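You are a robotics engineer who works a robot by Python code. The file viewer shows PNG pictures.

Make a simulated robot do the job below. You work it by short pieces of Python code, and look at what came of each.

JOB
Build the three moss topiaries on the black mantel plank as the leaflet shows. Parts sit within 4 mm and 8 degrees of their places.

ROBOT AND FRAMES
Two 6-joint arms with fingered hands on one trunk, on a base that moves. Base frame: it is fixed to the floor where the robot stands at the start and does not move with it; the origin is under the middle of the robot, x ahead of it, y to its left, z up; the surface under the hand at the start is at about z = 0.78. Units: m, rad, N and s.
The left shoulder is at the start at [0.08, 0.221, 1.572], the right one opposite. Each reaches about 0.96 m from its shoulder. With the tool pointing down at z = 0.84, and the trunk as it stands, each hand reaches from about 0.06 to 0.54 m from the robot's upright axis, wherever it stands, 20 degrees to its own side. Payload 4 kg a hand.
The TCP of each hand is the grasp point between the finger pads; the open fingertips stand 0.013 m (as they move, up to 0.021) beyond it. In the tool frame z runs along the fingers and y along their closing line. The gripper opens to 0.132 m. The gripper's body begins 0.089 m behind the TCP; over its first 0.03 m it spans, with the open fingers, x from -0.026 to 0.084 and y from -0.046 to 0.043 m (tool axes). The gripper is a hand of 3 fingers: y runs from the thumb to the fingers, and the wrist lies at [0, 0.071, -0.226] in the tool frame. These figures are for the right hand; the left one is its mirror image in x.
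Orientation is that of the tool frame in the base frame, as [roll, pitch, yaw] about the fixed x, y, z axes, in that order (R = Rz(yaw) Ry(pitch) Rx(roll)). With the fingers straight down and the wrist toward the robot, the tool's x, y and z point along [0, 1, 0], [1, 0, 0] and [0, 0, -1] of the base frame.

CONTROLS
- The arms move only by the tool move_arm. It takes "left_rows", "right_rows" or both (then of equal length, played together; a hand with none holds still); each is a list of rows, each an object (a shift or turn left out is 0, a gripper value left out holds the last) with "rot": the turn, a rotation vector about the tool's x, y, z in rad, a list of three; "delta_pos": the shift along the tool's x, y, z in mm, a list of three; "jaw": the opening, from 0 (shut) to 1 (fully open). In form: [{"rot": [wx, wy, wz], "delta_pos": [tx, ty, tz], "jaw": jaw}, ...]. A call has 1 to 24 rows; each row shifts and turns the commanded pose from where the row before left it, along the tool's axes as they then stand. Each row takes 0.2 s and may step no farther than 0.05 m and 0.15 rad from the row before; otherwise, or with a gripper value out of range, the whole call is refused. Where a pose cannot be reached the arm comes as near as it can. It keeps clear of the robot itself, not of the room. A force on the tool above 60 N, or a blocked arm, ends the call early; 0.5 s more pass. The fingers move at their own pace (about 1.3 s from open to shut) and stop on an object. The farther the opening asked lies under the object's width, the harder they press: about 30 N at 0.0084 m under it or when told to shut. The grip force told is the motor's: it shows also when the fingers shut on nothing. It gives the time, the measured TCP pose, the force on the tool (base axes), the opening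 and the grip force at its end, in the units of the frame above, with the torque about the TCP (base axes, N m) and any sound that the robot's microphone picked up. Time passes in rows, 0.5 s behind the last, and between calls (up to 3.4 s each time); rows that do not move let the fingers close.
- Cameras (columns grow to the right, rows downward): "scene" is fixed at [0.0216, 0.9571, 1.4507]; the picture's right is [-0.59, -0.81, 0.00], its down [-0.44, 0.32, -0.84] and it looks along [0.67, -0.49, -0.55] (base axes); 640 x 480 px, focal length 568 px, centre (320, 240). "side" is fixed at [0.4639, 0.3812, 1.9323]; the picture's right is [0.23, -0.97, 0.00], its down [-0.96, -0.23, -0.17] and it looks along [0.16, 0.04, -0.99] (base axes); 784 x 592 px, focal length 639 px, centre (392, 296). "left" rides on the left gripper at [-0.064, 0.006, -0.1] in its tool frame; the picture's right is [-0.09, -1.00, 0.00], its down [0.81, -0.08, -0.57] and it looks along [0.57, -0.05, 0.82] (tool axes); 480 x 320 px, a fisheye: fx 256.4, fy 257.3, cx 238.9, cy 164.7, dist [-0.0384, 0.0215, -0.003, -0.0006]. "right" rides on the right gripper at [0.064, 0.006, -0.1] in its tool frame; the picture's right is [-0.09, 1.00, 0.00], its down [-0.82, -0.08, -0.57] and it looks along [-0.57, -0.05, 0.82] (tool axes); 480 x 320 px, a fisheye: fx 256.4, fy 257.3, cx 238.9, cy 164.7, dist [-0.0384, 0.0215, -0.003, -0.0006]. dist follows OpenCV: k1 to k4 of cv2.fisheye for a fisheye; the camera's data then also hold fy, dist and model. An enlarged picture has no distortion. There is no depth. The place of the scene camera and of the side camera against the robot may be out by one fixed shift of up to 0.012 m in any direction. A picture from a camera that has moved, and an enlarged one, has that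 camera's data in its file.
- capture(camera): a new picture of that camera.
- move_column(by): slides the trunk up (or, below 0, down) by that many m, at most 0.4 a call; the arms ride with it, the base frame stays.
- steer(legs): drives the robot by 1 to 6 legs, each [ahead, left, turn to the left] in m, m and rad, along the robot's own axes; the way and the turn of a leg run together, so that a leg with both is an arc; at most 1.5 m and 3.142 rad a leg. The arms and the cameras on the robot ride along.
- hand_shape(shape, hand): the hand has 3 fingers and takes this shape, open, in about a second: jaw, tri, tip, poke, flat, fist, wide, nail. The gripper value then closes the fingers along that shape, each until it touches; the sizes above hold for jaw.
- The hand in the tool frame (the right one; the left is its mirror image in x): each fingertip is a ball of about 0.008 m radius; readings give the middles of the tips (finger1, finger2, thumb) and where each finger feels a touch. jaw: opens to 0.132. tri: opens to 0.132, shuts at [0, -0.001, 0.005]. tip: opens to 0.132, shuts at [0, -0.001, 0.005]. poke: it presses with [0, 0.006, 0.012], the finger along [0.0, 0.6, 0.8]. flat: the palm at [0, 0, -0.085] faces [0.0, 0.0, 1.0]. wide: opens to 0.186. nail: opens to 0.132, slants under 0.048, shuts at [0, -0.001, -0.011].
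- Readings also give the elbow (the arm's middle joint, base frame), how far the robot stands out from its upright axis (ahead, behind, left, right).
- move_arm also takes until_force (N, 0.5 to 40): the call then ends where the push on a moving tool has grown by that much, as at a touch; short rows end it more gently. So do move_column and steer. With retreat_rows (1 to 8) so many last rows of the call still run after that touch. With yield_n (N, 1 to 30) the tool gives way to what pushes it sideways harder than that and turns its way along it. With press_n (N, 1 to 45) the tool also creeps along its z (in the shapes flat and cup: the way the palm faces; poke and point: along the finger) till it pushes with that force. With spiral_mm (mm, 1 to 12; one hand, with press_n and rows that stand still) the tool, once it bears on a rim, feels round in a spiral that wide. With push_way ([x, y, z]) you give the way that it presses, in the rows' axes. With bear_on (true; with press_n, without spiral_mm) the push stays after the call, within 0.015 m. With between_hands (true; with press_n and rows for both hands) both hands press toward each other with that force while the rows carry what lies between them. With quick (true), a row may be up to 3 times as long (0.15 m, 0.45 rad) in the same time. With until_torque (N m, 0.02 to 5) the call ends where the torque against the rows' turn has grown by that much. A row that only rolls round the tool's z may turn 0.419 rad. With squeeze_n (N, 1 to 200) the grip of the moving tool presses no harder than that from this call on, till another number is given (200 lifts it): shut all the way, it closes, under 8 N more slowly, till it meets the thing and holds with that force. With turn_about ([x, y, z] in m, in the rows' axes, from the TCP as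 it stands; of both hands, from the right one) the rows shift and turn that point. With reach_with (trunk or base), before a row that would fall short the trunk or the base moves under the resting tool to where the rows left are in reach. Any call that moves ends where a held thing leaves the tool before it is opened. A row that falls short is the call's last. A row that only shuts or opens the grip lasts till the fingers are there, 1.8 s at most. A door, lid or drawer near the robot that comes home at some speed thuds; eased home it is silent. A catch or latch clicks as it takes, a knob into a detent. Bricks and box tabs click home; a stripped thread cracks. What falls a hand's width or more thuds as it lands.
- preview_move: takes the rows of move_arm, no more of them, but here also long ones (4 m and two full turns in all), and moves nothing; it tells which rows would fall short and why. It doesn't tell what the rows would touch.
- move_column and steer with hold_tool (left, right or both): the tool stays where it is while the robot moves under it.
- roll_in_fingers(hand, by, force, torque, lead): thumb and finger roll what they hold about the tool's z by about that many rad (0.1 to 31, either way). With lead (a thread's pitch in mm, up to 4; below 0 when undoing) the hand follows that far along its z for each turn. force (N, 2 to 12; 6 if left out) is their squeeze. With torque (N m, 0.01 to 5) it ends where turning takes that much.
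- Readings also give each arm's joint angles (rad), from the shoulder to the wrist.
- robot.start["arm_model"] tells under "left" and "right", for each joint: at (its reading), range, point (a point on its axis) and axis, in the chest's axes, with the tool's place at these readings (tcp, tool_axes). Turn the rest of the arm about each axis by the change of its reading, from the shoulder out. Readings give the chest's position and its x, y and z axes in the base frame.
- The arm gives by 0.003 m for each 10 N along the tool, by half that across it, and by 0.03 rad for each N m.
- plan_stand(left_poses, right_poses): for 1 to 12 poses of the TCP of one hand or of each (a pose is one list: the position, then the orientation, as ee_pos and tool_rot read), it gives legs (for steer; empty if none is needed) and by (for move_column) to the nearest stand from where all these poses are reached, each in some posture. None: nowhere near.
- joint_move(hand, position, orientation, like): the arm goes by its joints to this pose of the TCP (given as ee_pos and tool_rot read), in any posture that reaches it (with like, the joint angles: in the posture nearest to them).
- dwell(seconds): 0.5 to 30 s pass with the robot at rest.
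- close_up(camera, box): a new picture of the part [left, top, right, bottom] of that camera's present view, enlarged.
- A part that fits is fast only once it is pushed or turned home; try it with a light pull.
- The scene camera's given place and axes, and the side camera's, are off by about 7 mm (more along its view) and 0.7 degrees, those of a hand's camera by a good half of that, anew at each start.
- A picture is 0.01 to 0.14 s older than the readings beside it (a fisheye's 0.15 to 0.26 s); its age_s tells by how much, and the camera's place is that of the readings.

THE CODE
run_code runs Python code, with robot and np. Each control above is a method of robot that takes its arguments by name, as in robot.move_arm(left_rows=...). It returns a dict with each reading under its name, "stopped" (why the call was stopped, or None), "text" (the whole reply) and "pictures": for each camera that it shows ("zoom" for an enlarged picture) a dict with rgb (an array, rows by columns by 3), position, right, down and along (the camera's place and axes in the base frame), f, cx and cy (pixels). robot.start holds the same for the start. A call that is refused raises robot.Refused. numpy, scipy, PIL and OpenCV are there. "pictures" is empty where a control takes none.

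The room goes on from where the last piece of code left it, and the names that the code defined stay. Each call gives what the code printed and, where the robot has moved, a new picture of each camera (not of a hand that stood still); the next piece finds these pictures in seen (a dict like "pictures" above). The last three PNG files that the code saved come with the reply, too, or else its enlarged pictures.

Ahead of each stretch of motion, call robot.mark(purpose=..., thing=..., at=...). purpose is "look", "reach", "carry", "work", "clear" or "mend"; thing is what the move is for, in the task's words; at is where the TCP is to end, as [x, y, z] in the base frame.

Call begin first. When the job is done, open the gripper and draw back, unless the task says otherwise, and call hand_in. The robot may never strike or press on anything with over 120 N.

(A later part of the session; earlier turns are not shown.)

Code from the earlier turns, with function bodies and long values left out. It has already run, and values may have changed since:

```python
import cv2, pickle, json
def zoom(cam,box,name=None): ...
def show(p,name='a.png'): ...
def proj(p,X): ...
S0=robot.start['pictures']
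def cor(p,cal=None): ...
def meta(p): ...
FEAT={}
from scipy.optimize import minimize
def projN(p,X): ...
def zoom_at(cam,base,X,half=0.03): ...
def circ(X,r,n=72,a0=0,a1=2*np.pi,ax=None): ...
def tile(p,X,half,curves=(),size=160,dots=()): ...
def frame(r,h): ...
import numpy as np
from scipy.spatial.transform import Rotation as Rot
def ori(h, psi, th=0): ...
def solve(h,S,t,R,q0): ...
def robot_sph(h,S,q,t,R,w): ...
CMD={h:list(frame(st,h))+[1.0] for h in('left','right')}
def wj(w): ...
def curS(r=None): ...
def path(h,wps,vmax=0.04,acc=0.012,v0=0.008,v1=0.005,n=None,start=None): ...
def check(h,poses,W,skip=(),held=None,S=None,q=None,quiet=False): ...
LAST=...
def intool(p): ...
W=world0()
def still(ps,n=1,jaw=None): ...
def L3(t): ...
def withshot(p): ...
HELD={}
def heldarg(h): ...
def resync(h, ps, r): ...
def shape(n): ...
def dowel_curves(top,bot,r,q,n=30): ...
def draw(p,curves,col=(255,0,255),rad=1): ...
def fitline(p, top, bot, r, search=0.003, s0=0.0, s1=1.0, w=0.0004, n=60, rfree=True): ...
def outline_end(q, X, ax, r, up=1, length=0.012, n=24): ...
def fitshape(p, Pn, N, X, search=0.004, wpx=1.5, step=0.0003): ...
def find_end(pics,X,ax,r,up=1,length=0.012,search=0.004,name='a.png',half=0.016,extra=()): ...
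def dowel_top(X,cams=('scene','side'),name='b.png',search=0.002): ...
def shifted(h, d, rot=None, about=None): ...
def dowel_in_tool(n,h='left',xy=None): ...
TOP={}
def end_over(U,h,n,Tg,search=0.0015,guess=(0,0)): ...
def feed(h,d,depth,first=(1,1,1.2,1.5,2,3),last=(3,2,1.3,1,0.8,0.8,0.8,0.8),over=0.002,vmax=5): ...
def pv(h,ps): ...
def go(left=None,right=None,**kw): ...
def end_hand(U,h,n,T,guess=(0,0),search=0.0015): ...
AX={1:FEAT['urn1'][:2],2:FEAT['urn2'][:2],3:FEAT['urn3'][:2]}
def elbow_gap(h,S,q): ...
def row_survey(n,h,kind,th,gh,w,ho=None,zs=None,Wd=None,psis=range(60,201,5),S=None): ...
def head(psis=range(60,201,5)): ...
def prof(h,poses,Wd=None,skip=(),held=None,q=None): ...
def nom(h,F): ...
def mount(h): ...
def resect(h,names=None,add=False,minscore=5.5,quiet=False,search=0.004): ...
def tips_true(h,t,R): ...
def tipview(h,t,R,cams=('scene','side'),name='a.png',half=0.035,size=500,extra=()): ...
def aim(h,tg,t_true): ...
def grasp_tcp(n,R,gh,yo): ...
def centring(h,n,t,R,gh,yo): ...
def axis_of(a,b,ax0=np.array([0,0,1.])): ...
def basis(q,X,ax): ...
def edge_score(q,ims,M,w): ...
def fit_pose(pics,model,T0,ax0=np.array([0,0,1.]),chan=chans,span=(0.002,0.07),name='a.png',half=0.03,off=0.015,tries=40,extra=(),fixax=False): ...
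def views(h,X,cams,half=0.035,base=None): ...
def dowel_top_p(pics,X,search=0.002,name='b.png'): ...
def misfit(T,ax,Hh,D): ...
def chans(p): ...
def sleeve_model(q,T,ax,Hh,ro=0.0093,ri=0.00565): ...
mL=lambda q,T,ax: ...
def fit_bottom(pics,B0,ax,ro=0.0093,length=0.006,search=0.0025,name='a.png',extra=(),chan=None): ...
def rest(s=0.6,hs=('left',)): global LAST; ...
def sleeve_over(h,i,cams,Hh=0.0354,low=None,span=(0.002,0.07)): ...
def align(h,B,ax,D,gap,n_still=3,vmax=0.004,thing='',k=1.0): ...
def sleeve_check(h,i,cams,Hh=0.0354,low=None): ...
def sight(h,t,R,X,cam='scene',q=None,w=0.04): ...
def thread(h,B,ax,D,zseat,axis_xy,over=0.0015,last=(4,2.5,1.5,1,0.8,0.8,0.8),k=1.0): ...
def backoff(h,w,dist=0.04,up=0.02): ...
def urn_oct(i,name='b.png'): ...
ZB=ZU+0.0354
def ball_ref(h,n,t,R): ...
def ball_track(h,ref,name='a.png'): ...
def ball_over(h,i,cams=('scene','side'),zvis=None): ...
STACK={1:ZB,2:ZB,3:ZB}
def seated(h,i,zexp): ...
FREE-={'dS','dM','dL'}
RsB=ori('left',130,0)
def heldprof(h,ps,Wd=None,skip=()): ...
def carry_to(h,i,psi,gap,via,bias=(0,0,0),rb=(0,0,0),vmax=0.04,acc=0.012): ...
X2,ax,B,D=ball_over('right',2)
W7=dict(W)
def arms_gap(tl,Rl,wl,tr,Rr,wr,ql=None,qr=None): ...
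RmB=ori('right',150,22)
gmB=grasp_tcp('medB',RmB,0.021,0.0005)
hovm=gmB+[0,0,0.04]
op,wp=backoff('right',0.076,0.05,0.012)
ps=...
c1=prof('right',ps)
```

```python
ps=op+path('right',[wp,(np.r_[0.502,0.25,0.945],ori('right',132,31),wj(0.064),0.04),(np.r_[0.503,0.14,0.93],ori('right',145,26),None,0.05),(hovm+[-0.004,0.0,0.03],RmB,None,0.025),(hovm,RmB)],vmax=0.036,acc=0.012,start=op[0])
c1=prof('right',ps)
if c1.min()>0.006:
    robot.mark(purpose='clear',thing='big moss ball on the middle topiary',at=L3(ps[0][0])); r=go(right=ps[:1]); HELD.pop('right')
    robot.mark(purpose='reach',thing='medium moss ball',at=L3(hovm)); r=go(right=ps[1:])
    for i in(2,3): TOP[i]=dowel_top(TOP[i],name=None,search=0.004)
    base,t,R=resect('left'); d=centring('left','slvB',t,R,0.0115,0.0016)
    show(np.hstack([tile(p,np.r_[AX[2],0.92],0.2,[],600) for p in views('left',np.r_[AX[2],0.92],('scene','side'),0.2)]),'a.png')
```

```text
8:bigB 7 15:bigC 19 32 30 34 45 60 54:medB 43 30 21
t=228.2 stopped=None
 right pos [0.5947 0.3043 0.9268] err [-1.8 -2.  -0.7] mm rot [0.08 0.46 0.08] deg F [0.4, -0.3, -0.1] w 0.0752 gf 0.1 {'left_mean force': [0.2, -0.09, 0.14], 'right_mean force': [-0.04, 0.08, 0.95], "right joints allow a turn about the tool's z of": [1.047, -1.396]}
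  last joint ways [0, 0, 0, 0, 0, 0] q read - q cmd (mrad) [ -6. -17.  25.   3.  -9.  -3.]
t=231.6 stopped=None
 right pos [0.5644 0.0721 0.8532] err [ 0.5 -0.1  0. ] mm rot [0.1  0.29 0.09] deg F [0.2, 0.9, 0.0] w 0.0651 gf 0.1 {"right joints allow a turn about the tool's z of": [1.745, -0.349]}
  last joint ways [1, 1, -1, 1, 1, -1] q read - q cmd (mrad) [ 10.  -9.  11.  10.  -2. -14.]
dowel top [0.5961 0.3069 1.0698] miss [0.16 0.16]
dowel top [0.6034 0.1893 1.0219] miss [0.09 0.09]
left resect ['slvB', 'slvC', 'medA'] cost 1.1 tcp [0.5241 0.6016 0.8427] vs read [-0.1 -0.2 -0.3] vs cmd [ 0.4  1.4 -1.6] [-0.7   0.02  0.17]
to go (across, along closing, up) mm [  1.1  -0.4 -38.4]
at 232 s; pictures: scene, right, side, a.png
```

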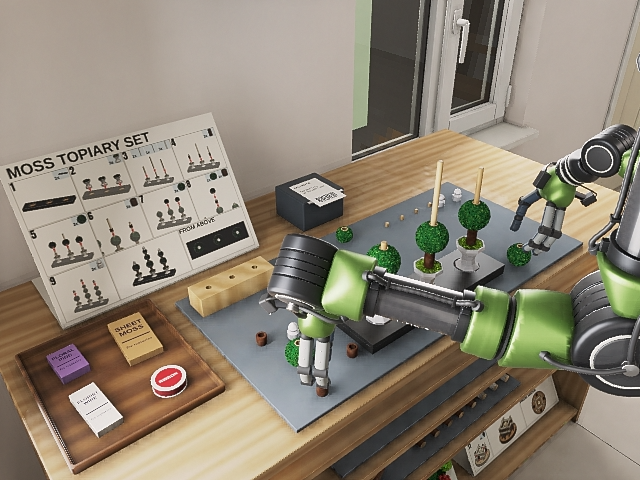

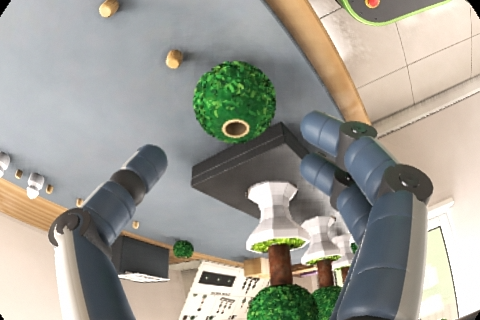

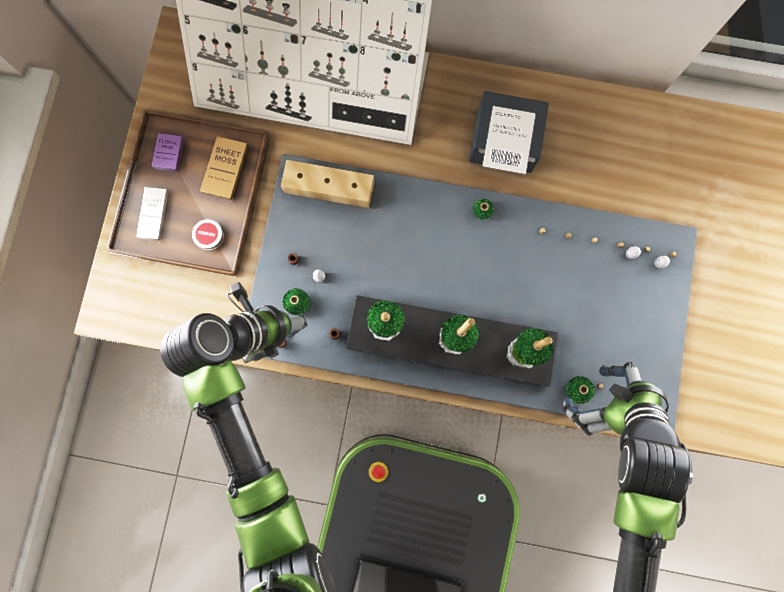

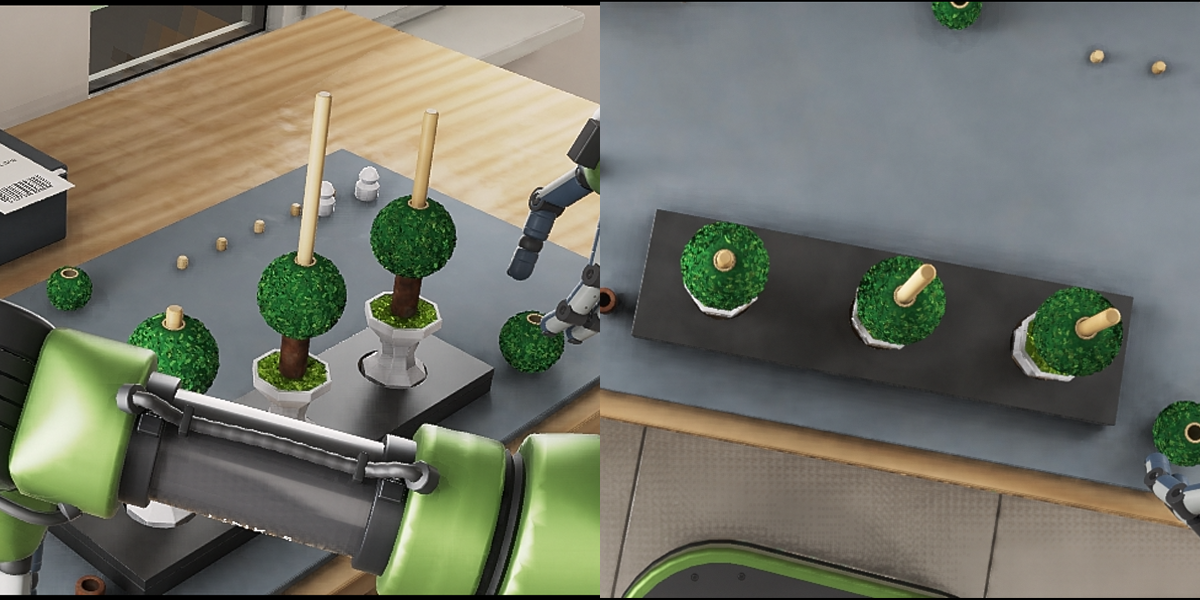

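```python
gsB=grasp_tcp('slvB',RsB,0.0115,0.0016); tg=aim('left',gsB,t)
ps=path('left',[(tg,RsB)],vmax=0.012,acc=0.004,v0=0.005,v1=0.002); c1=prof('left',ps,skip=('slvB',))
robot.mark(purpose='reach',thing='short sleeve',at=L3(tg)); r=go(left=still(ps,3))
base,t,R=resect('left'); d=centring('left','slvB',t,R,0.0115,0.0016)
p=withshot(zoom_at('left',base,FEAT['slvB']-[0,0,0.009],0.03)); show(tile(p,FEAT['slvB']-[0,0,0.009],0.035,[circ(FEAT['slvB'],0.0093,40)],500),'a.png')
```

```text
32:medA 26:mat 15 8 4
t=233.3 stopped=None
 left pos [0.5244 0.5992 0.8065] err [1.  0.4 0.6] mm rot [-0.55  0.06  0.09] deg F [0.7, 0.1, -0.5] w 0.0318 gf 0.0 {'left_mean force': [0.04, -0.38, -0.2], 'right_mean force': [-0.03, -0.19, -0.23], "left joints allow a turn about the tool's z of": [0.698, -1.047]}
  last joint ways [0, 0, -1, 0, 1, -1] q read - q cmd (mrad) [ 13.  -5.   9.   8. -13.  -3.]
left resect ['slvB', 'medA'] cost 0.8 tcp [0.5233 0.5994 0.8064] vs read [-1.1  0.2 -0.1] vs cmd [-0.1  0.6  0.4] [-0.56  0.15  0.1 ]
to go (across, along closing, up) mm [-0.9  0.3 -2. ]
at 233 s; pictures: scene, left, side, a.png
```

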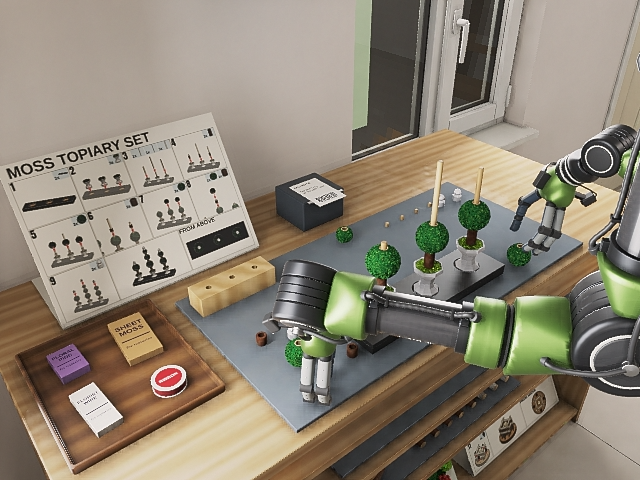

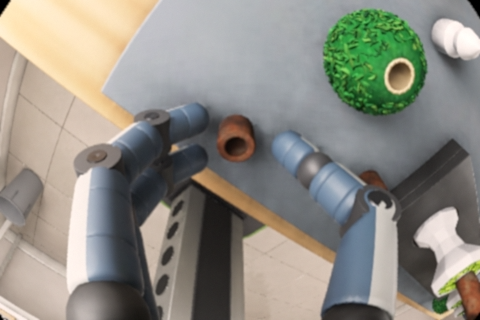

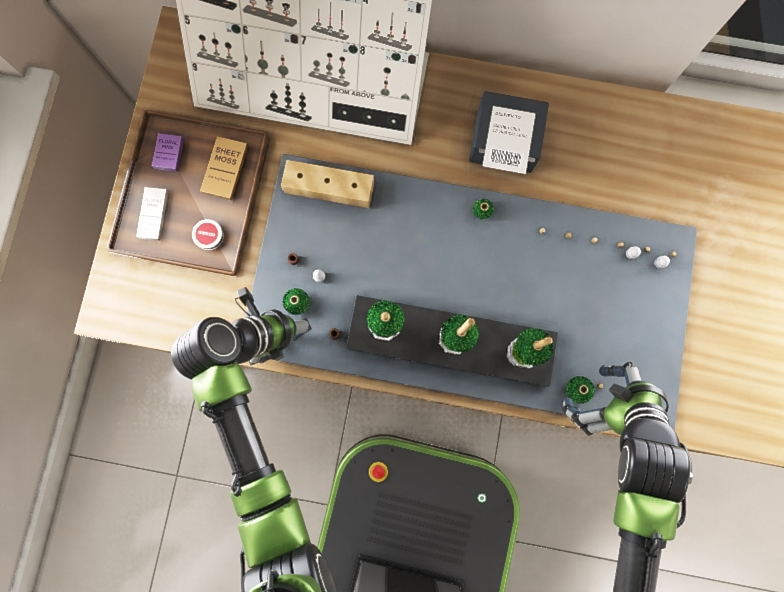

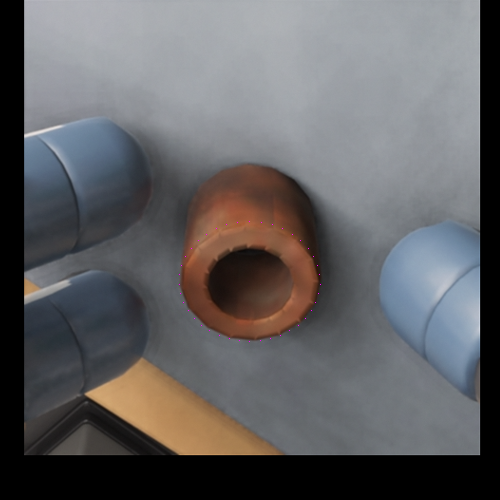

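```python
HS=0.0182
def slv_fit(h,top,a,box=None,name='a.png',span=(0.0015,0.06),Hh=HS):
    b=cor(intool(dict(meta(S0[h]),cam=h))); c=top-a*Hh/2
    if box is None:
        uv=proj(b,c); hw=40; box=[round(uv[0]-hw),round(uv[1]-hw),round(uv[0]+hw),round(uv[1]+hw)]
    p=intool(zoom(h,box))
    def pose(v):
        ax=Rot.from_rotvec([v[3]/30,v[4]/30,0]).apply(a); return c+v[:3]/1000+ax*Hh/2,ax
    q=cor(p); I=chans(p); rng=np.random.default_rng(0)
    cost=lambda v,w:-edge_score(q,I,sleeve_model(q,*pose(v),Hh),w)
    st_=sorted([np.zeros(5)]+[np.r_[rng.uniform(-1,1,3)*span[0]*1000,rng.uniform(-1,1,2)*span[1]*30] for _ in range(200)],key=lambda v:cost(v,0.001))[:5]; best=[]
    for v in st_:
        for w,sx in((0.0008,0.6),(0.0003,0.25)):
            o=minimize(cost,v,args=(w,),method='Nelder-Mead',options=dict(xatol=0.02,fatol=1e-3,maxfev=400,initial_simplex=v+np.vstack([np.zeros(5),np.eye(5)*sx]))); v=o.x
        best.append((o.fun,tuple(v)))
    best.sort(); T,ax=pose(np.array(best[0][1])); print('fits',[(round(-b_[0],1),np.round(b_[1],1).tolist()) for b_ in best[:3]])
    if name: show(draw(p,[m[0] for m in sleeve_model(q,T,ax,Hh)]),name)
    return T,ax,p,box
top0=R.T@(FEAT['slvB']-t); a0=R.T@[0,0,1.]; print('map',top0,a0)
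T0,ax0,p0,box=slv_fit('left',top0,a0,name='a.png'); print('fit',T0,ax0)
t0,R0,_=CMD['left']; r=go(left=[(t0,R0,0.0)],squeeze_n=4); FREE.discard('slvB')
T1,ax1,p1,box=slv_fit('left',T0,ax0,box,name='b.png',span=(0.002,0.1)); print('held',T1,ax1)
```

```text
map [-0.0009  0.0019  0.    ] [ 0.0082 -0.0058 -0.9999]
fits [(np.float64(6.2), [0.7, -0.1, 0.7, -0.0, 0.6]), (np.float64(6.2), [0.7, -0.1, 0.7, -0.0, 0.6]), (np.float64(6.2), [0.8, -0.1, 0.8, -0.2, 0.6])]
fit [-0.0003  0.0018  0.0007] [-0.0114 -0.0062 -0.9999]
t=234.8 stopped=None
 left pos [0.5244 0.5993 0.8065] err [1.  0.5 0.6] mm rot [-0.55  0.06  0.09] deg F [0.5, 0.0, 0.4] w 0.0096 gf 4.2 {'left_mean force': [0.02, 0.16, 0.3], 'left_touch': [[-0.0071, 0.0096, 0.0056], [0.007, 0.009, 0.0045], [0.0004, -0.0075, 0.004]], 'right_mean force': [0.09, 0.22, 0.09], "left joints allow a turn about the tool's z of": [0.698, -1.047]}
  last joint ways [0, 0, 0, 0, 0, 0] q read - q cmd (mrad) [ 13.  -5.   9.   8. -13.  -1.]
fits [(np.float64(5.1), [1.2, 0.3, 0.6, 0.1, -0.1]), (np.float64(4.9), [2.4, 0.2, 1.6, 0.1, 1.7]), (np.float64(4.9), [2.4, 0.2, 1.7, 0.1, 1.7])]
held [0.0009 0.002  0.0013] [-0.0068 -0.0034 -1.    ]
at 235 s; pictures: scene, left, side, a.png, b.png
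```

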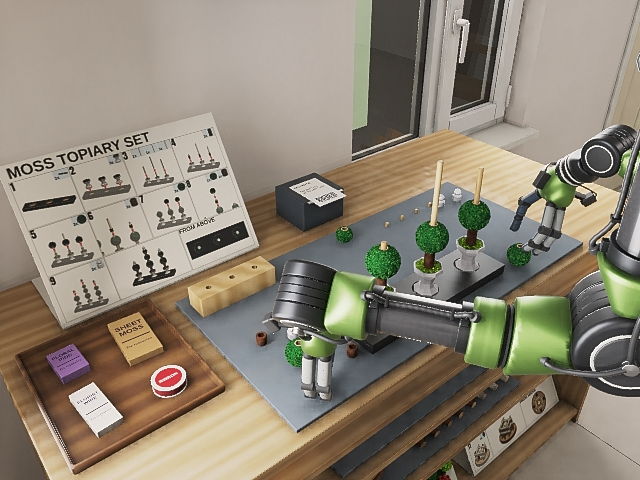

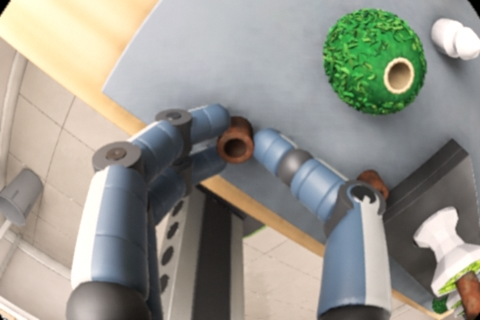

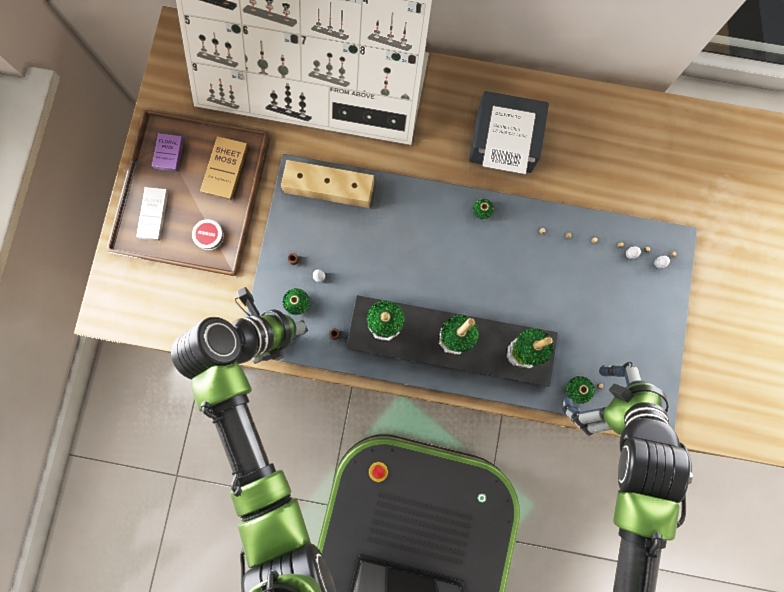

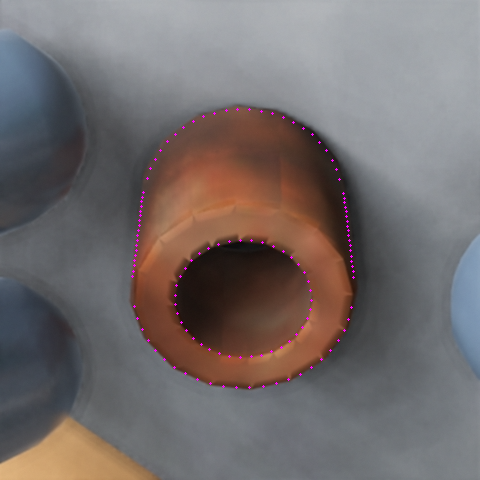

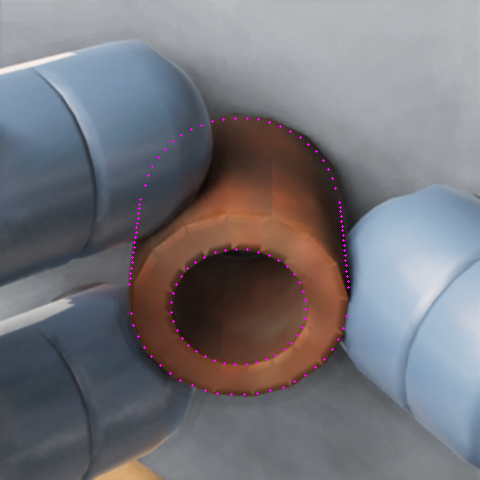

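```python
def on_ray(h,T,z):
    o=cor(intool(dict(meta(S0[h]),cam=h)))['position']; return o+(T-o)*(z-o[2])/(T[2]-o[2])
HELD['left']=dict(n='slvB',top=on_ray('left',T1,top0[2]),ax=a0+(ax1-ax0),th=0); HELD['left']['ax']/=np.linalg.norm(HELD['left']['ax']); print(HELD['left'])
SREF=dict(T=T1,ax=ax1,box=box,z=top0[2],dax=a0-ax0)
t0,R0,_=CMD['left']
for psi in(110,120):
    ps,t1,R1=carry_to('left',3,psi,0.008,[(t0+[0,0,0.07],R0,0.05),(np.r_[0.53,0.46,1.03],ori('left',125,0),0.08),(np.r_[0.545,0.26,1.07],'end',0.05),(lambda t:t+[0,0,0.014],'end',0.012)],bias=(-0.3,-1.2,0.5),rb=(0.3,0,0))
    print(psi,len(ps),t1); c1=prof('left',ps,held=heldarg('left')); c2=heldprof('left',ps); q=check('left',ps,W,held=heldarg('left'),skip=('slvB',)); print(pv('left',ps))
    dn=[(t1-[0,0,z],R1,0.0) for z in np.linspace(0,0.078,6)]
    prof('left',dn,held=heldarg('left'),q=q,skip=('dM','bigC')); prof('left',dn,held=heldarg('left'),q=q); print(pv('left',ps[1:]+dn[1:]) if False else '')
    print([round(arms_gap(p[0],p[1],0.02,*CMD['right'][:2],0.064,ql=q)[0]*1000) for p in dn])
show(np.zeros((8,8,3)))
```

```text
{'n': 'slvB', 'top': array([0.0001, 0.0021, 0.    ]), 'ax': array([ 0.0128, -0.0029, -0.9999]), 'th': 0}
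110 18 [0.6039 0.1862 1.0487]
16:mat 37:medA 54 75:bigA 64 59 57 59:dS 67 49:dL 30 29 33 32 36:dM 28 23 16
held 10:mat 33 59:medA 81 99:bigA 79 69 67 69:dS 80 68:dL 45 41 52 42:dM 23 15 7
left n=18 ikerr 0.0000 margin 0.16(J6@9) dq 0.12 clear 14mm dM@17 held 8mm dM@17 q [-0.52  0.26  0.    1.99  0.43 -1.67  2.62]
True
62:dL 58 57 57 57 57
16:dM 4 3 3 3 3

[114, 110, 104, 98, 93, 87]
120 18 [0.6042 0.1864 1.0487]
16:mat 37:medA 54 75:bigA 64 59 57 59:dS 67 49:dL 28 26 36 36 35:dM 28 23 16
held 10:mat 33 59:medA 81 99:bigA 79 69 67 69:dS 80 68:dL 46 41 52 42:dM 23 15 7
left n=18 ikerr 0.0000 margin 0.16(J4@9) dq 0.13 clear 14mm dM@17 held 8mm dM@17 q [-0.55  0.24  0.    2.01  0.32 -1.62  2.77]
True
63:dL 59 58 58 58 58
16:dM 4 3 3 3 3

[118, 113, 106, 100, 95, 92]
at 235 s; pictures: scene, side, a.png
```

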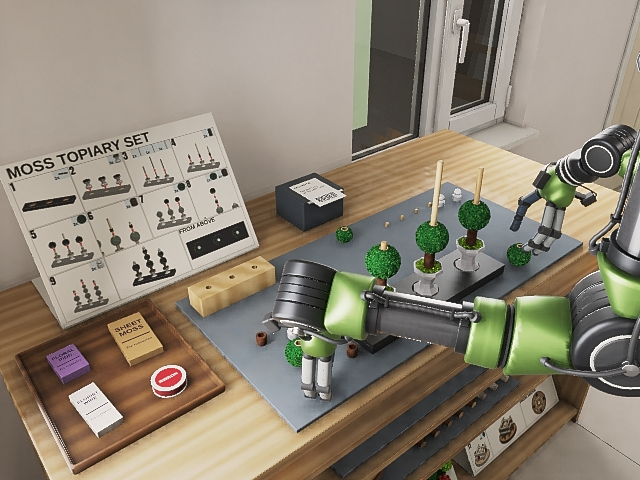

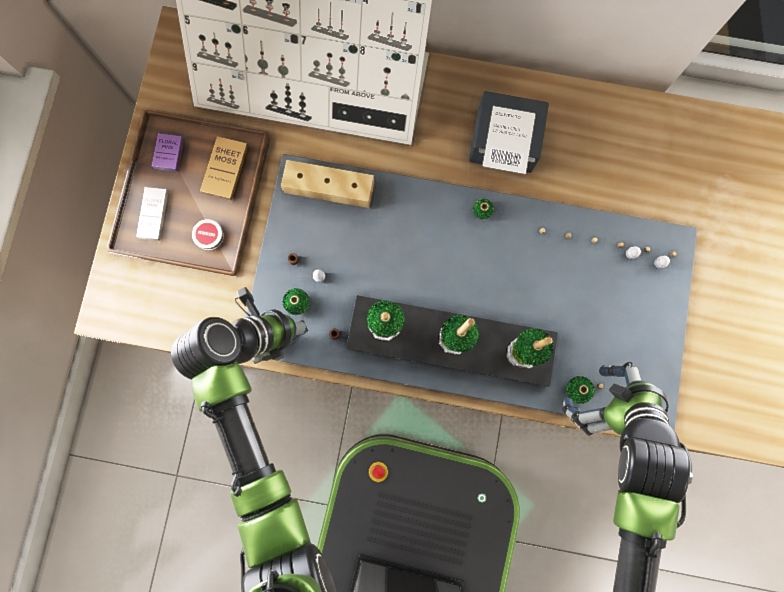

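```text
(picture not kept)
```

```python
ps,t1,R1=carry_to('left',3,118,0.007,[(t0+[0,0,0.07],R0,0.05),(np.r_[0.527,0.46,1.04],ori('left',125,0),0.08),(np.r_[0.540,0.26,1.078],'end',0.05),(lambda t:t+[0,0,0.016],'end',0.012)],bias=(-0.3,-1.2,0.5),rb=(0.3,0,0))
c1=prof('left',ps,held=heldarg('left')); c2=heldprof('left',ps)
robot.mark(purpose='carry',thing='short sleeve',at=L3(t1)); r=go(left=still(ps,4))
def slv_over(h,i,cams=('scene',),Hh=HS):
    T,ax,p,box=slv_fit(h,SREF['T'],SREF['ax'],SREF['box'],name=None,span=(0.0015,0.08))
    g=HELD[h]; g['top']=on_ray(h,T,SREF['z']); a=ax+SREF['dax']; g['ax']=a/np.linalg.norm(a); print('in tool',g['top'],g['ax'])
    base,t,R=resect(h); X=t+R@g['top']; ax=R@g['ax']; D=TOP[i].copy()
    pics=views(h,X-ax*(Hh+0.004),tuple(cams)+(h,),0.035,base)
    ts=[]
    for pc in pics:
        qq=cor(pc); Xc=X-ax*(Hh+0.004); half=0.03; size=500; t_=tile(pc,Xc,half,[],size); sc_=size/(2*half/((Xc-qq['position'])@qq['along'])*qq['f'])
        for C in [m[0][::2] for m in sleeve_model(qq,X,ax,Hh)]+[circ(D,0.0038,20)]+dowel_curves(D,D-[0,0,0.03],0.005,qq,12):
            for u in (projN(qq,C)-proj(qq,Xc))*sc_+size/2-.5: cv2.circle(t_,(int(round(u[0])),int(round(u[1]))),1,(255,0,255),-1)
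        ts.append(t_)
    show(np.hstack(ts),'a.png'); B=misfit(X,ax,Hh,D); return X,ax,B,D,pics
X,ax,B,D,pics=slv_over('left',3)
```

```text
16:mat 37:medA 56 75:bigA 66 63 63 67:dS 76 55:dL 36 33 40 39 39:dM 29 23 15
held 11:mat 34 60:medA 83 99:bigA 82 74 75 78:dS 90 71:dL 49 46 55 45:dM 25 15 6
t=239.3 stopped=None
 left pos [0.6068 0.1858 1.049 ] err [ 2.7 -0.5  1.3] mm rot [-0.31 -0.06  0.45] deg F [-0.1, -1.1, -0.6] w 0.0103 gf 4.1 {'left_mean force': [-0.05, 0.07, -0.18], 'left_touch': [[-0.007, 0.0081, 0.0052], [0.0066, 0.0081, 0.0044], [0.0004, -0.0068, 0.0031]], 'right_mean force': [-0.05, 0.2, -0.11], "left joints allow a turn about the tool's z of": [0.873, -0.175]}
  last joint ways [-1, -1, -1, -1, 1, -1] q read - q cmd (mrad) [-2. -4. 15. -2. -3.  9.]
fits [(np.float64(5.6), [-0.7, -0.4, -0.8, 0.9, -2.0]), (np.float64(5.6), [-0.7, -0.4, -0.8, 0.9, -2.0]), (np.float64(5.6), [-0.7, -0.4, -0.8, 0.9, -2.0])]
in tool [0.0005 0.002  0.    ] [ 0.0795  0.0285 -0.9964]
left resect ['medB'] cost 0.2 tcp [0.6063 0.1856 1.0496] vs read [-0.5 -0.2  0.6] vs cmd [ 2.2 -0.7  1.9] [-0.43 -0.08  0.41]
bottom minus dowel top mm [ 2.94 -2.21  9.49] tilt [-4.3  -0.11]
at 239 s; pictures: scene, left, side, a.png
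```

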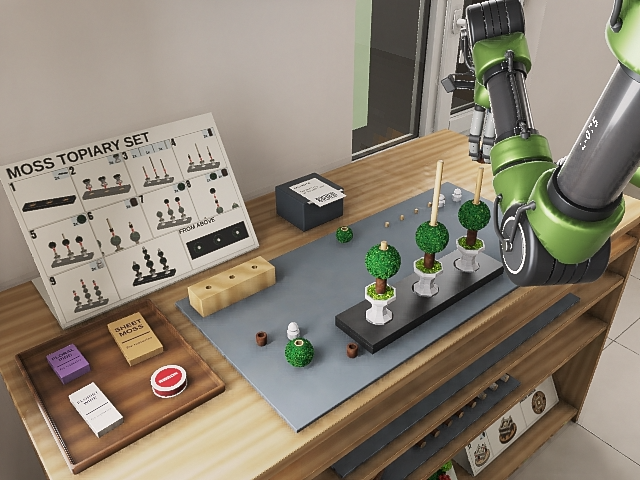

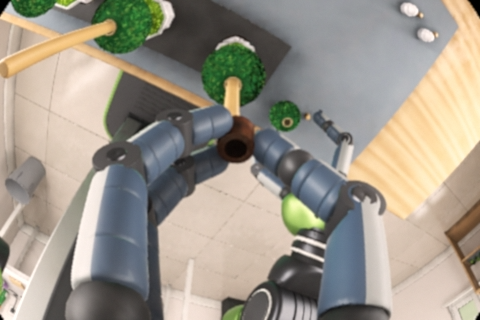

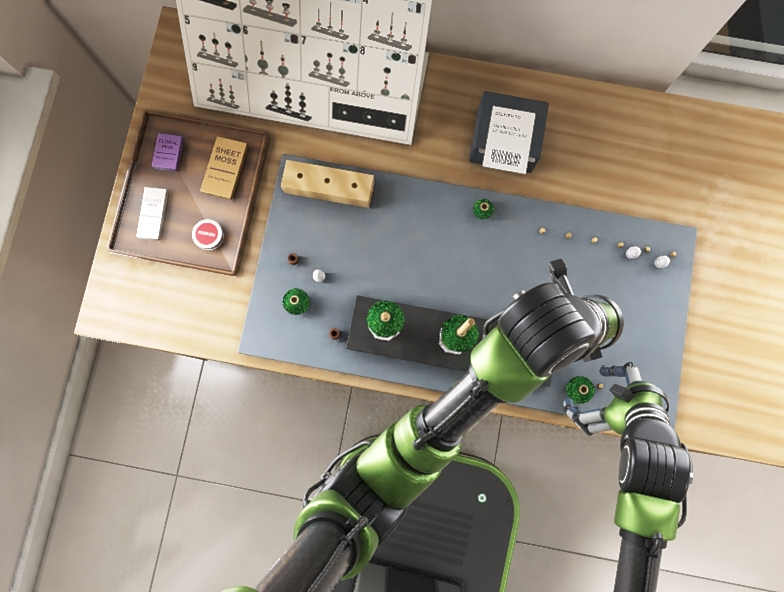

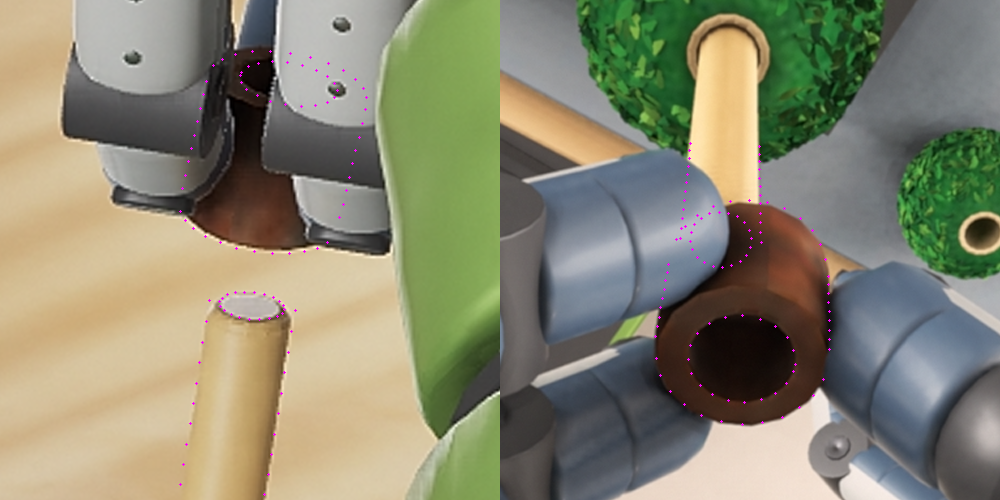

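```python
pn=intool(zoom('left',SREF['box'])); 
def lift(im): return np.clip(255*(im/255.)**0.6,0,255)
T,ax2=fit_pose(pics,lambda q,T,ax:sleeve_model(q,T,ax,HS),X,ax,chan=chans,off=HS/2,span=(0.0015,0.06),name=None)
B2=misfit(T,ax2,HS,D)
B3,rs=find_end(pics,B2+ax2*0.0005,ax2,0.0093,length=0.003,search=0.001,extra=[circ(D,0.0038,30)],name='c.png'); print('direct',np.round((B3-ax2*0.0005-D)*1000,2))
for p in pics:
    a,b,rr,s,e=fitline(p,D-[0,0,0.008 if p['cam']=='scene' else 0.02],D-[0,0,0.03 if p['cam']=='scene' else 0.05],0.005,0.0015,rfree=False); print(p['cam'],np.round((a-D)@e*1000,2),np.round((b-D)@e*1000,2),np.round(e,2),s)
show(np.hstack([lift(p1['rgb']),lift(pn['rgb'])]),'a.png')
```

```text
pose top [0.6052 0.1872 1.05  ] tilt deg [-2.84  0.12] scores [np.float64(1.4), np.float64(5.1)] alts [(np.float64(-6.5), [0.0, 0.0, 0.0, -0.0, 0.0])]
bottom minus dowel top mm [ 2.74 -2.11  9.91] tilt [-2.84  0.12]
end [0.6059 0.1869 1.0323] miss [0.04 0.04] score [np.float64(5.9), np.float64(5.1)]
direct [ 2.59 -2.39  9.87]
scene 0.14 -0.13 [ 0.8  0.6 -0. ] 6.165399868109739
left -0.16 -0.16 [ 0.5  -0.86  0.  ] 13.71948314092592
at 239 s; pictures: c.png, a.png
```

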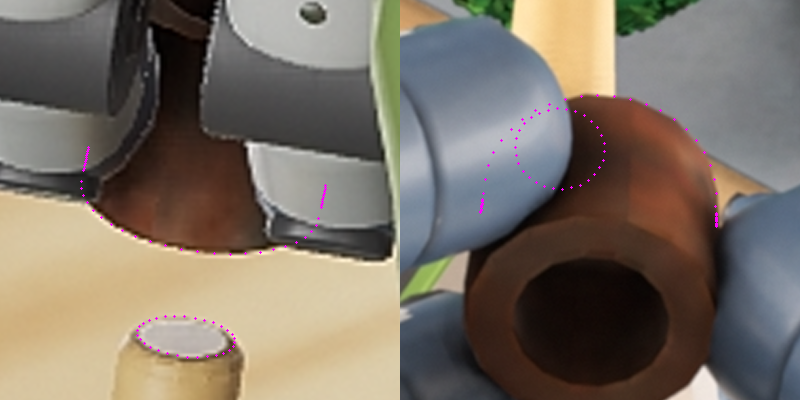

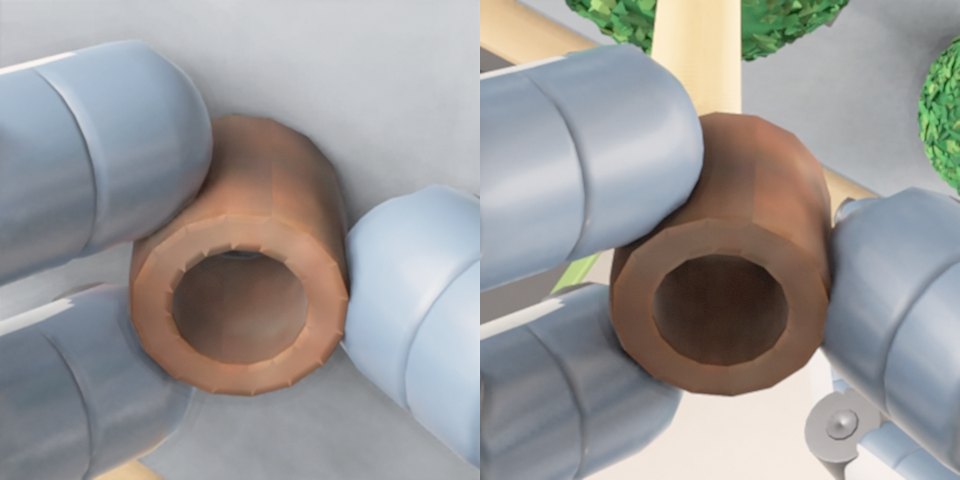

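```python
Bm=(B2+B3-ax2*0.0005)/2
r=align('left',Bm,ax2,D,0.0035,thing='short sleeve',k=1.0)
def slv_over2(h,i,cams=('scene',),Hh=HS):
    base,t,R=resect(h); g=HELD[h]; X=t+R@g['top']; ax=R@g['ax']; D=TOP[i].copy()
    pics=views(h,X-ax*(Hh+0.004),tuple(cams)+(h,),0.035,base)
    T,ax2=fit_pose(pics,lambda q,T,ax:sleeve_model(q,T,ax,Hh),X,ax,chan=chans,off=Hh/2,span=(0.0015,0.06),extra=[circ(D,0.0038,30)],name='a.png')
    g['top'],g['ax']=R.T@(T-t),R.T@ax2; print('in tool',g['top'],g['ax']); B2=misfit(T,ax2,Hh,D)
    B3,rs=find_end(pics,B2+ax2*0.0005,ax2,0.0093,length=0.003,search=0.001,name=None); B3=B3-ax2*0.0005; print('direct',np.round((B3-D)*1000,2))
    for p in pics:
        a,b,rr,s,e=fitline(p,D-[0,0,0.008 if p['cam']=='scene' else 0.025],D-[0,0,0.03 if p['cam']=='scene' else 0.05],0.005,0.0015,rfree=False); print(' shaft',p['cam'],np.round((a-D)@e*1000,2),np.round((b-D)@e*1000,2),np.round(e,2),round(s,1))
    return T,ax2,(B2+B3)/2,D
HELD['left']['top']=frame(LAST,'left')[1].T@(ax2*0)+HELD['left']['top']
T,ax,B,D=slv_over2('left',3)
```

```text
t=241.0 stopped=None
 left pos [0.6047 0.1879 1.0445] err [ 2.5 -0.6  3.2] mm rot [-0.34 -0.13  0.37] deg F [-0.3, 0.3, 0.6] w 0.0094 gf 3.9 {'left_mean force': [0.26, -0.16, 0.39], 'left_touch': [[-0.0072, 0.008, 0.0045], [0.0061, 0.0081, 0.0048], [-0.0008, -0.0072, 0.0043]], 'right_mean force': [0.17, -0.14, 0.0], "left joints allow a turn about the tool's z of": [0.873, -0.175]}
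  last joint ways [1, 1, -1, 1, -1, 1] q read - q cmd (mrad) [-2.  1. 12. -2. -4. 11.]
left resect ['medB'] cost 0.3 tcp [0.6051 0.188  1.0444] vs read [ 0.4  0.1 -0.1] vs cmd [ 2.8 -0.5  3. ] [-0.36 -0.02  0.38]
pose top [0.6042 0.1895 1.0446] tilt deg [ 1.06 -0.17] scores [np.float64(1.4), np.float64(5.1)] alts [(np.float64(-6.5), [0.0, -0.0, 0.0, -0.0, 0.0])]
in tool [ 0.0001  0.0017 -0.0002] [ 0.0409  0.0097 -0.9991]
bottom minus dowel top mm [0.45 0.23 4.49] tilt [ 1.06 -0.17]
end [0.6036 0.1891 1.0268] miss [0. 0.] score [np.float64(7.3), np.float64(6.5)]
direct [ 0.26 -0.19  4.43]
 shaft scene 0.12 -0.13 [ 0.8  0.6 -0. ] 6.4
 shaft left 0.35 0.3 [ 0.5  -0.87  0.  ] 13.2
at 241 s; pictures: scene, left, side, a.png
```

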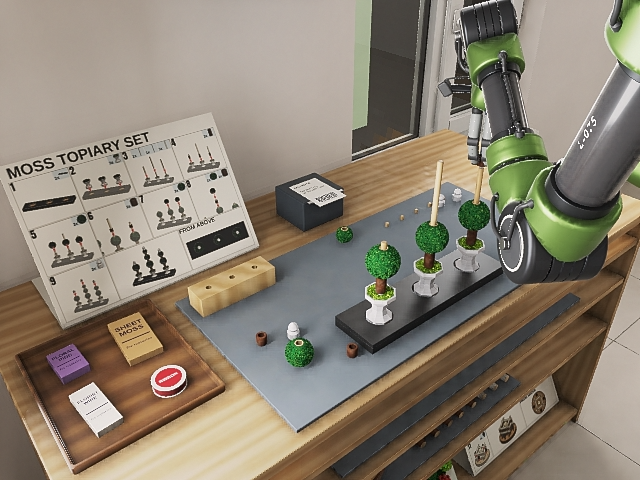

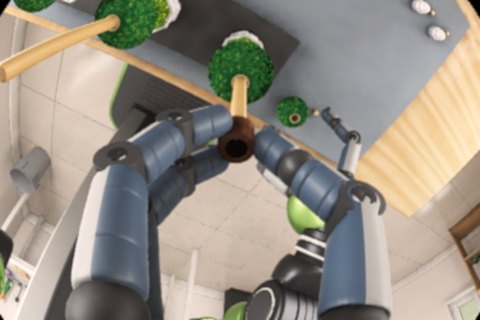

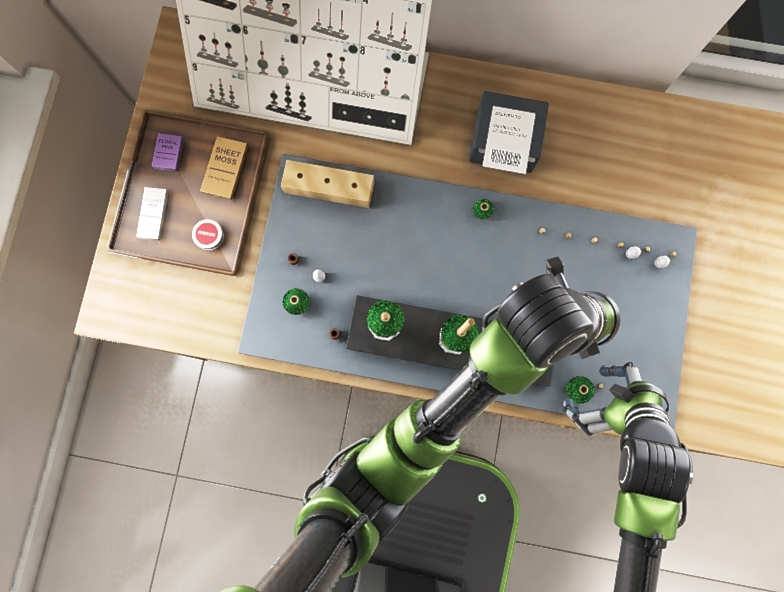

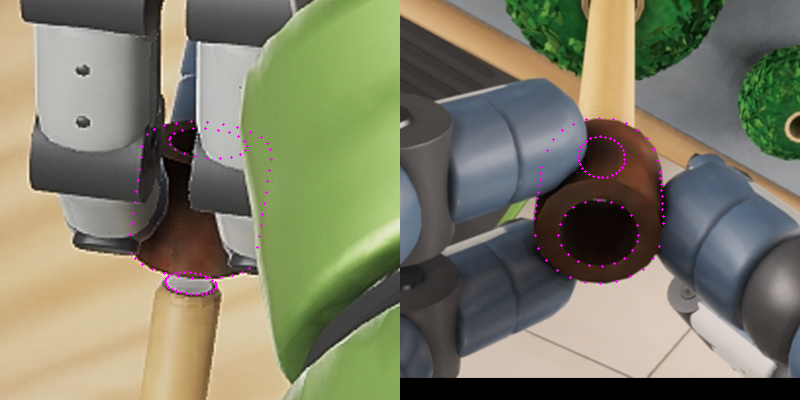

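```python
ps=thread('left',B,ax,D,0.9516,np.array([0.6018,0.1881]),over=0.001,k=0,last=(3.5,2.2,1.5,1,1,0.8))
print(len(ps),np.round(np.diff([CMD['left'][0][2]]+[p[0][2] for p in ps])*1000,1)); c1=prof('left',ps,held=heldarg('left'),skip=('dM',))
robot.mark(purpose='carry',thing='short sleeve',at=L3(ps[-1][0])); r=go(left=ps,until_force=2); resync('left',ps,r)
def slv_seated(h,i,zb,cams=('scene',)):
    base,t,R=resect(h); g=HELD[h]; X=t+R@g['top']; t2,R2=frame(LAST,h); print('sleeve top',X,'minus expected',np.round((X-np.r_[AX[i],zb+HS])*1000,1),np.round((t2+R2@g['top']-np.r_[AX[i],zb+HS])*1000,1))
    show(np.hstack([tile(p,X-[0,0,0.012],0.04,[circ(np.r_[X[:2],zb+HS],0.0093,40)],450) for p in views(h,X-[0,0,0.012],tuple(cams)+(h,),0.045,base)]),'a.png')
slv_seated('left',3,0.9516,('scene','right'))
```

```text
23 [-3.  -1.3 -1.3 -1.5 -2.  -3.  -5.  -4.9 -4.9 -4.9 -4.9 -4.9 -4.9 -4.9 -4.9 -4.9 -4.9 -3.5 -2.2 -1.5 -1.  -1.  -0.8]
58:dL 57 57 57 56 56 56 52:bigC 47 42 37 33 28 23 18 14 9 6 4 2 1 1 0
t=246.5 stopped=stopped in row 23 (left hand): the force on the tool changed by as much as was asked; the commanded pose now lies on the row's line, as far along as the tool got
 left pos [0.6028 0.1889 0.9696] err [1.6 0.9 4. ] mm rot [-0.34 -0.13  0.37] deg F [0.7, -0.5, 1.4] w 0.0084 gf 3.8 {'left_touch': [[-0.007, 0.0081, 0.0049], [0.0068, 0.0072, 0.0048], [0.0008, -0.0063, 0.0047]], "left joints allow a turn about the tool's z of": [1.047, -0.175], 'stopped in row 23 (left hand)': "the force on the tool changed by as much as was asked; the commanded pose now lies on the row's line, as far along as the tool got"}
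  last joint ways [0, -1, -1, 0, 1, -1] q read - q cmd (mrad) [ 3. -6. 20. -2. -5.  9.]
left resect [] cost 0.0 tcp [0.6032 0.189  0.9694] vs read [ 0.4  0.1 -0.2] vs cmd [ 1.9  1.  -0.2] [-0.33 -0.16  0.45]
sleeve top [0.6022 0.1904 0.9696] minus expected [ 0.8  2.6 -0.2] [0.5 2.6 0. ]
at 247 s; pictures: scene, left, side, a.png
```

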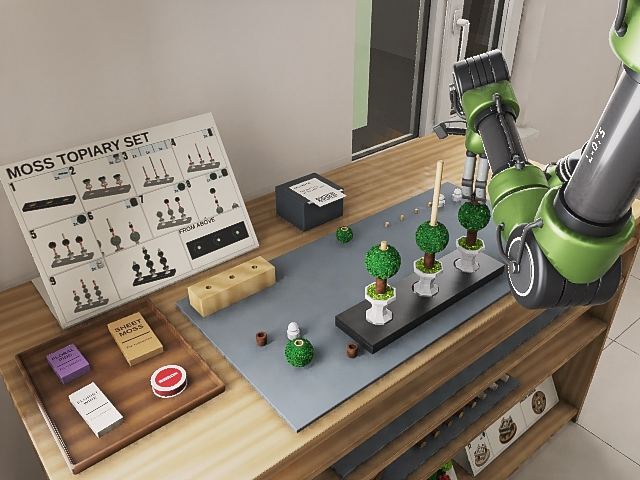

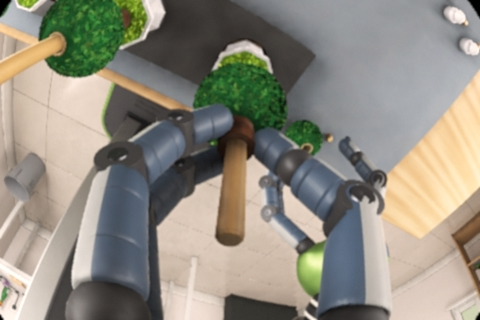

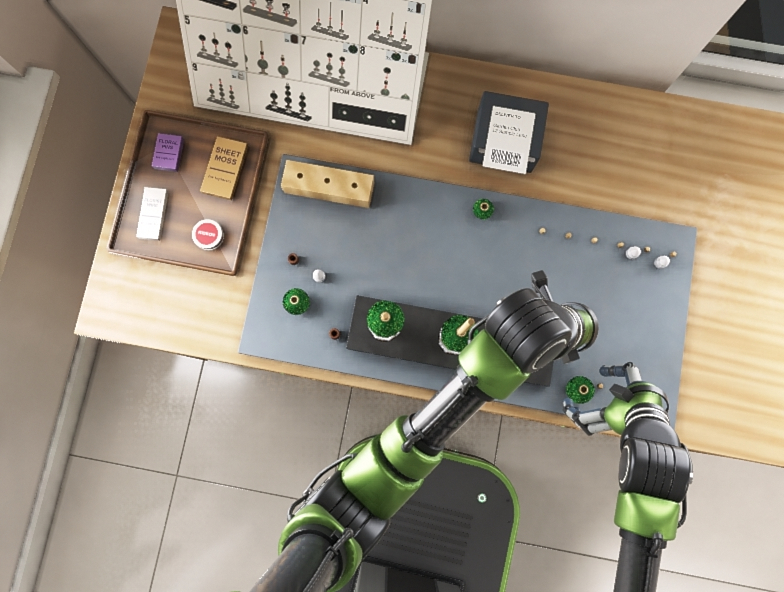

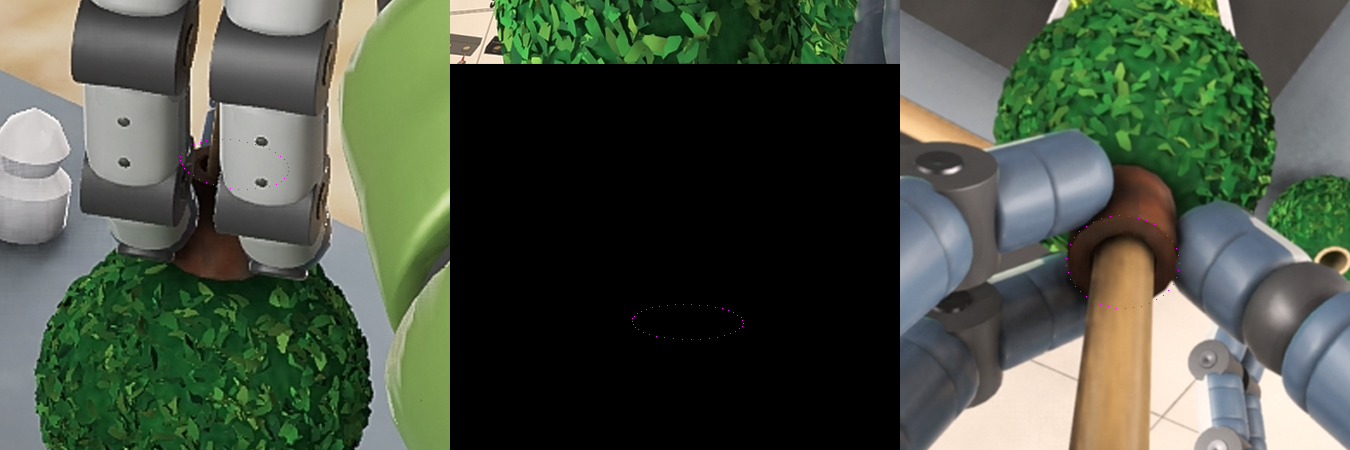

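```python
W['slvB']=np.r_[AX[3],0.9516]; STACK[3]=0.9698
base,t,R=resect('left',names=['medB','finB'][:1],minscore=4)
p=withshot(zoom_at('left',base,TOP[3]-[0,0,0.01],0.02)); a,b,rr,s,e=fitline(p,TOP[3]-[0,0,0.003],TOP[3]-[0,0,0.025],0.005,0.004,rfree=False); print(np.round((a-TOP[3])@e*1000,2),np.round((b-TOP[3])@e*1000,2),e,s)
RsC=ori('left',168,0); gsC=grasp_tcp('slvC',RsC,0.0125,0.0016); hov=gsC+[0,0,0.04]
t0,R0,_=CMD['left']; st=(t0,R0,wj(0.034))
ps=[st]+path('left',[(t0+[0,0,0.095],R0,None,0.022),(np.r_[0.538,0.25,1.075],ori('left',120,0),None,0.04),(np.r_[0.515,0.43,1.03],ori('left',140,0),wj(0.032),0.08),(hov+[-0.01,0,0.07],RsC,None,0.04),(hov,RsC)],vmax=0.04,acc=0.012,start=st)
print(len(ps)); c1=prof('left',ps); q=check('left',ps,W); print(pv('left',ps))
prof('left',[(gsC+[0,0,z],RsC,wj(0.032)) for z in(0.04,0.03,0.02,0.01,0)],skip=('slvC','mat'),q=q)
show(np.zeros((8,8,3)))
```

```text
left resect [] cost 0.0 tcp [0.6032 0.189  0.9694] vs read [ 0.4  0.1 -0.2] vs cmd [ 1.9  1.  -0.2] [-0.33 -0.16  0.45]
-2.14 -1.78 [ 0.5253 -0.8509  0.    ] 11.970672077019966
19
7:slvB 8 11:dM 15 30 40 47:dL 50 31 32 49 61:dS 40 24:bigA 24 31 33 33 27:plank
left n=19 ikerr 0.0000 margin 0.10(J4@10) dq 0.14 clear 7mm slvB@0  q [ 0.23 -0.27  0.    1.95  0.32 -1.06  2.64]
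True
27:plank 19 12 9 7
at 247 s; pictures: scene, side, a.png
```

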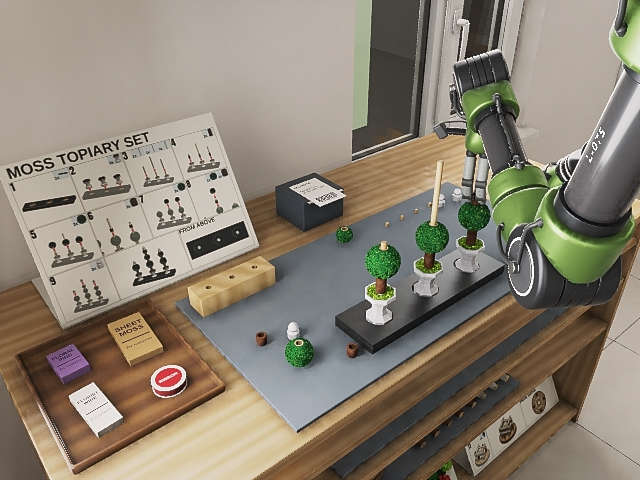

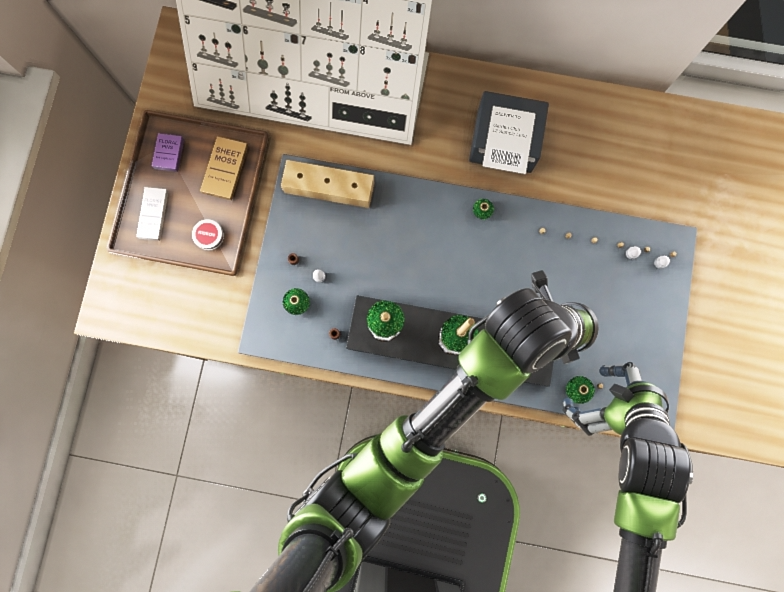

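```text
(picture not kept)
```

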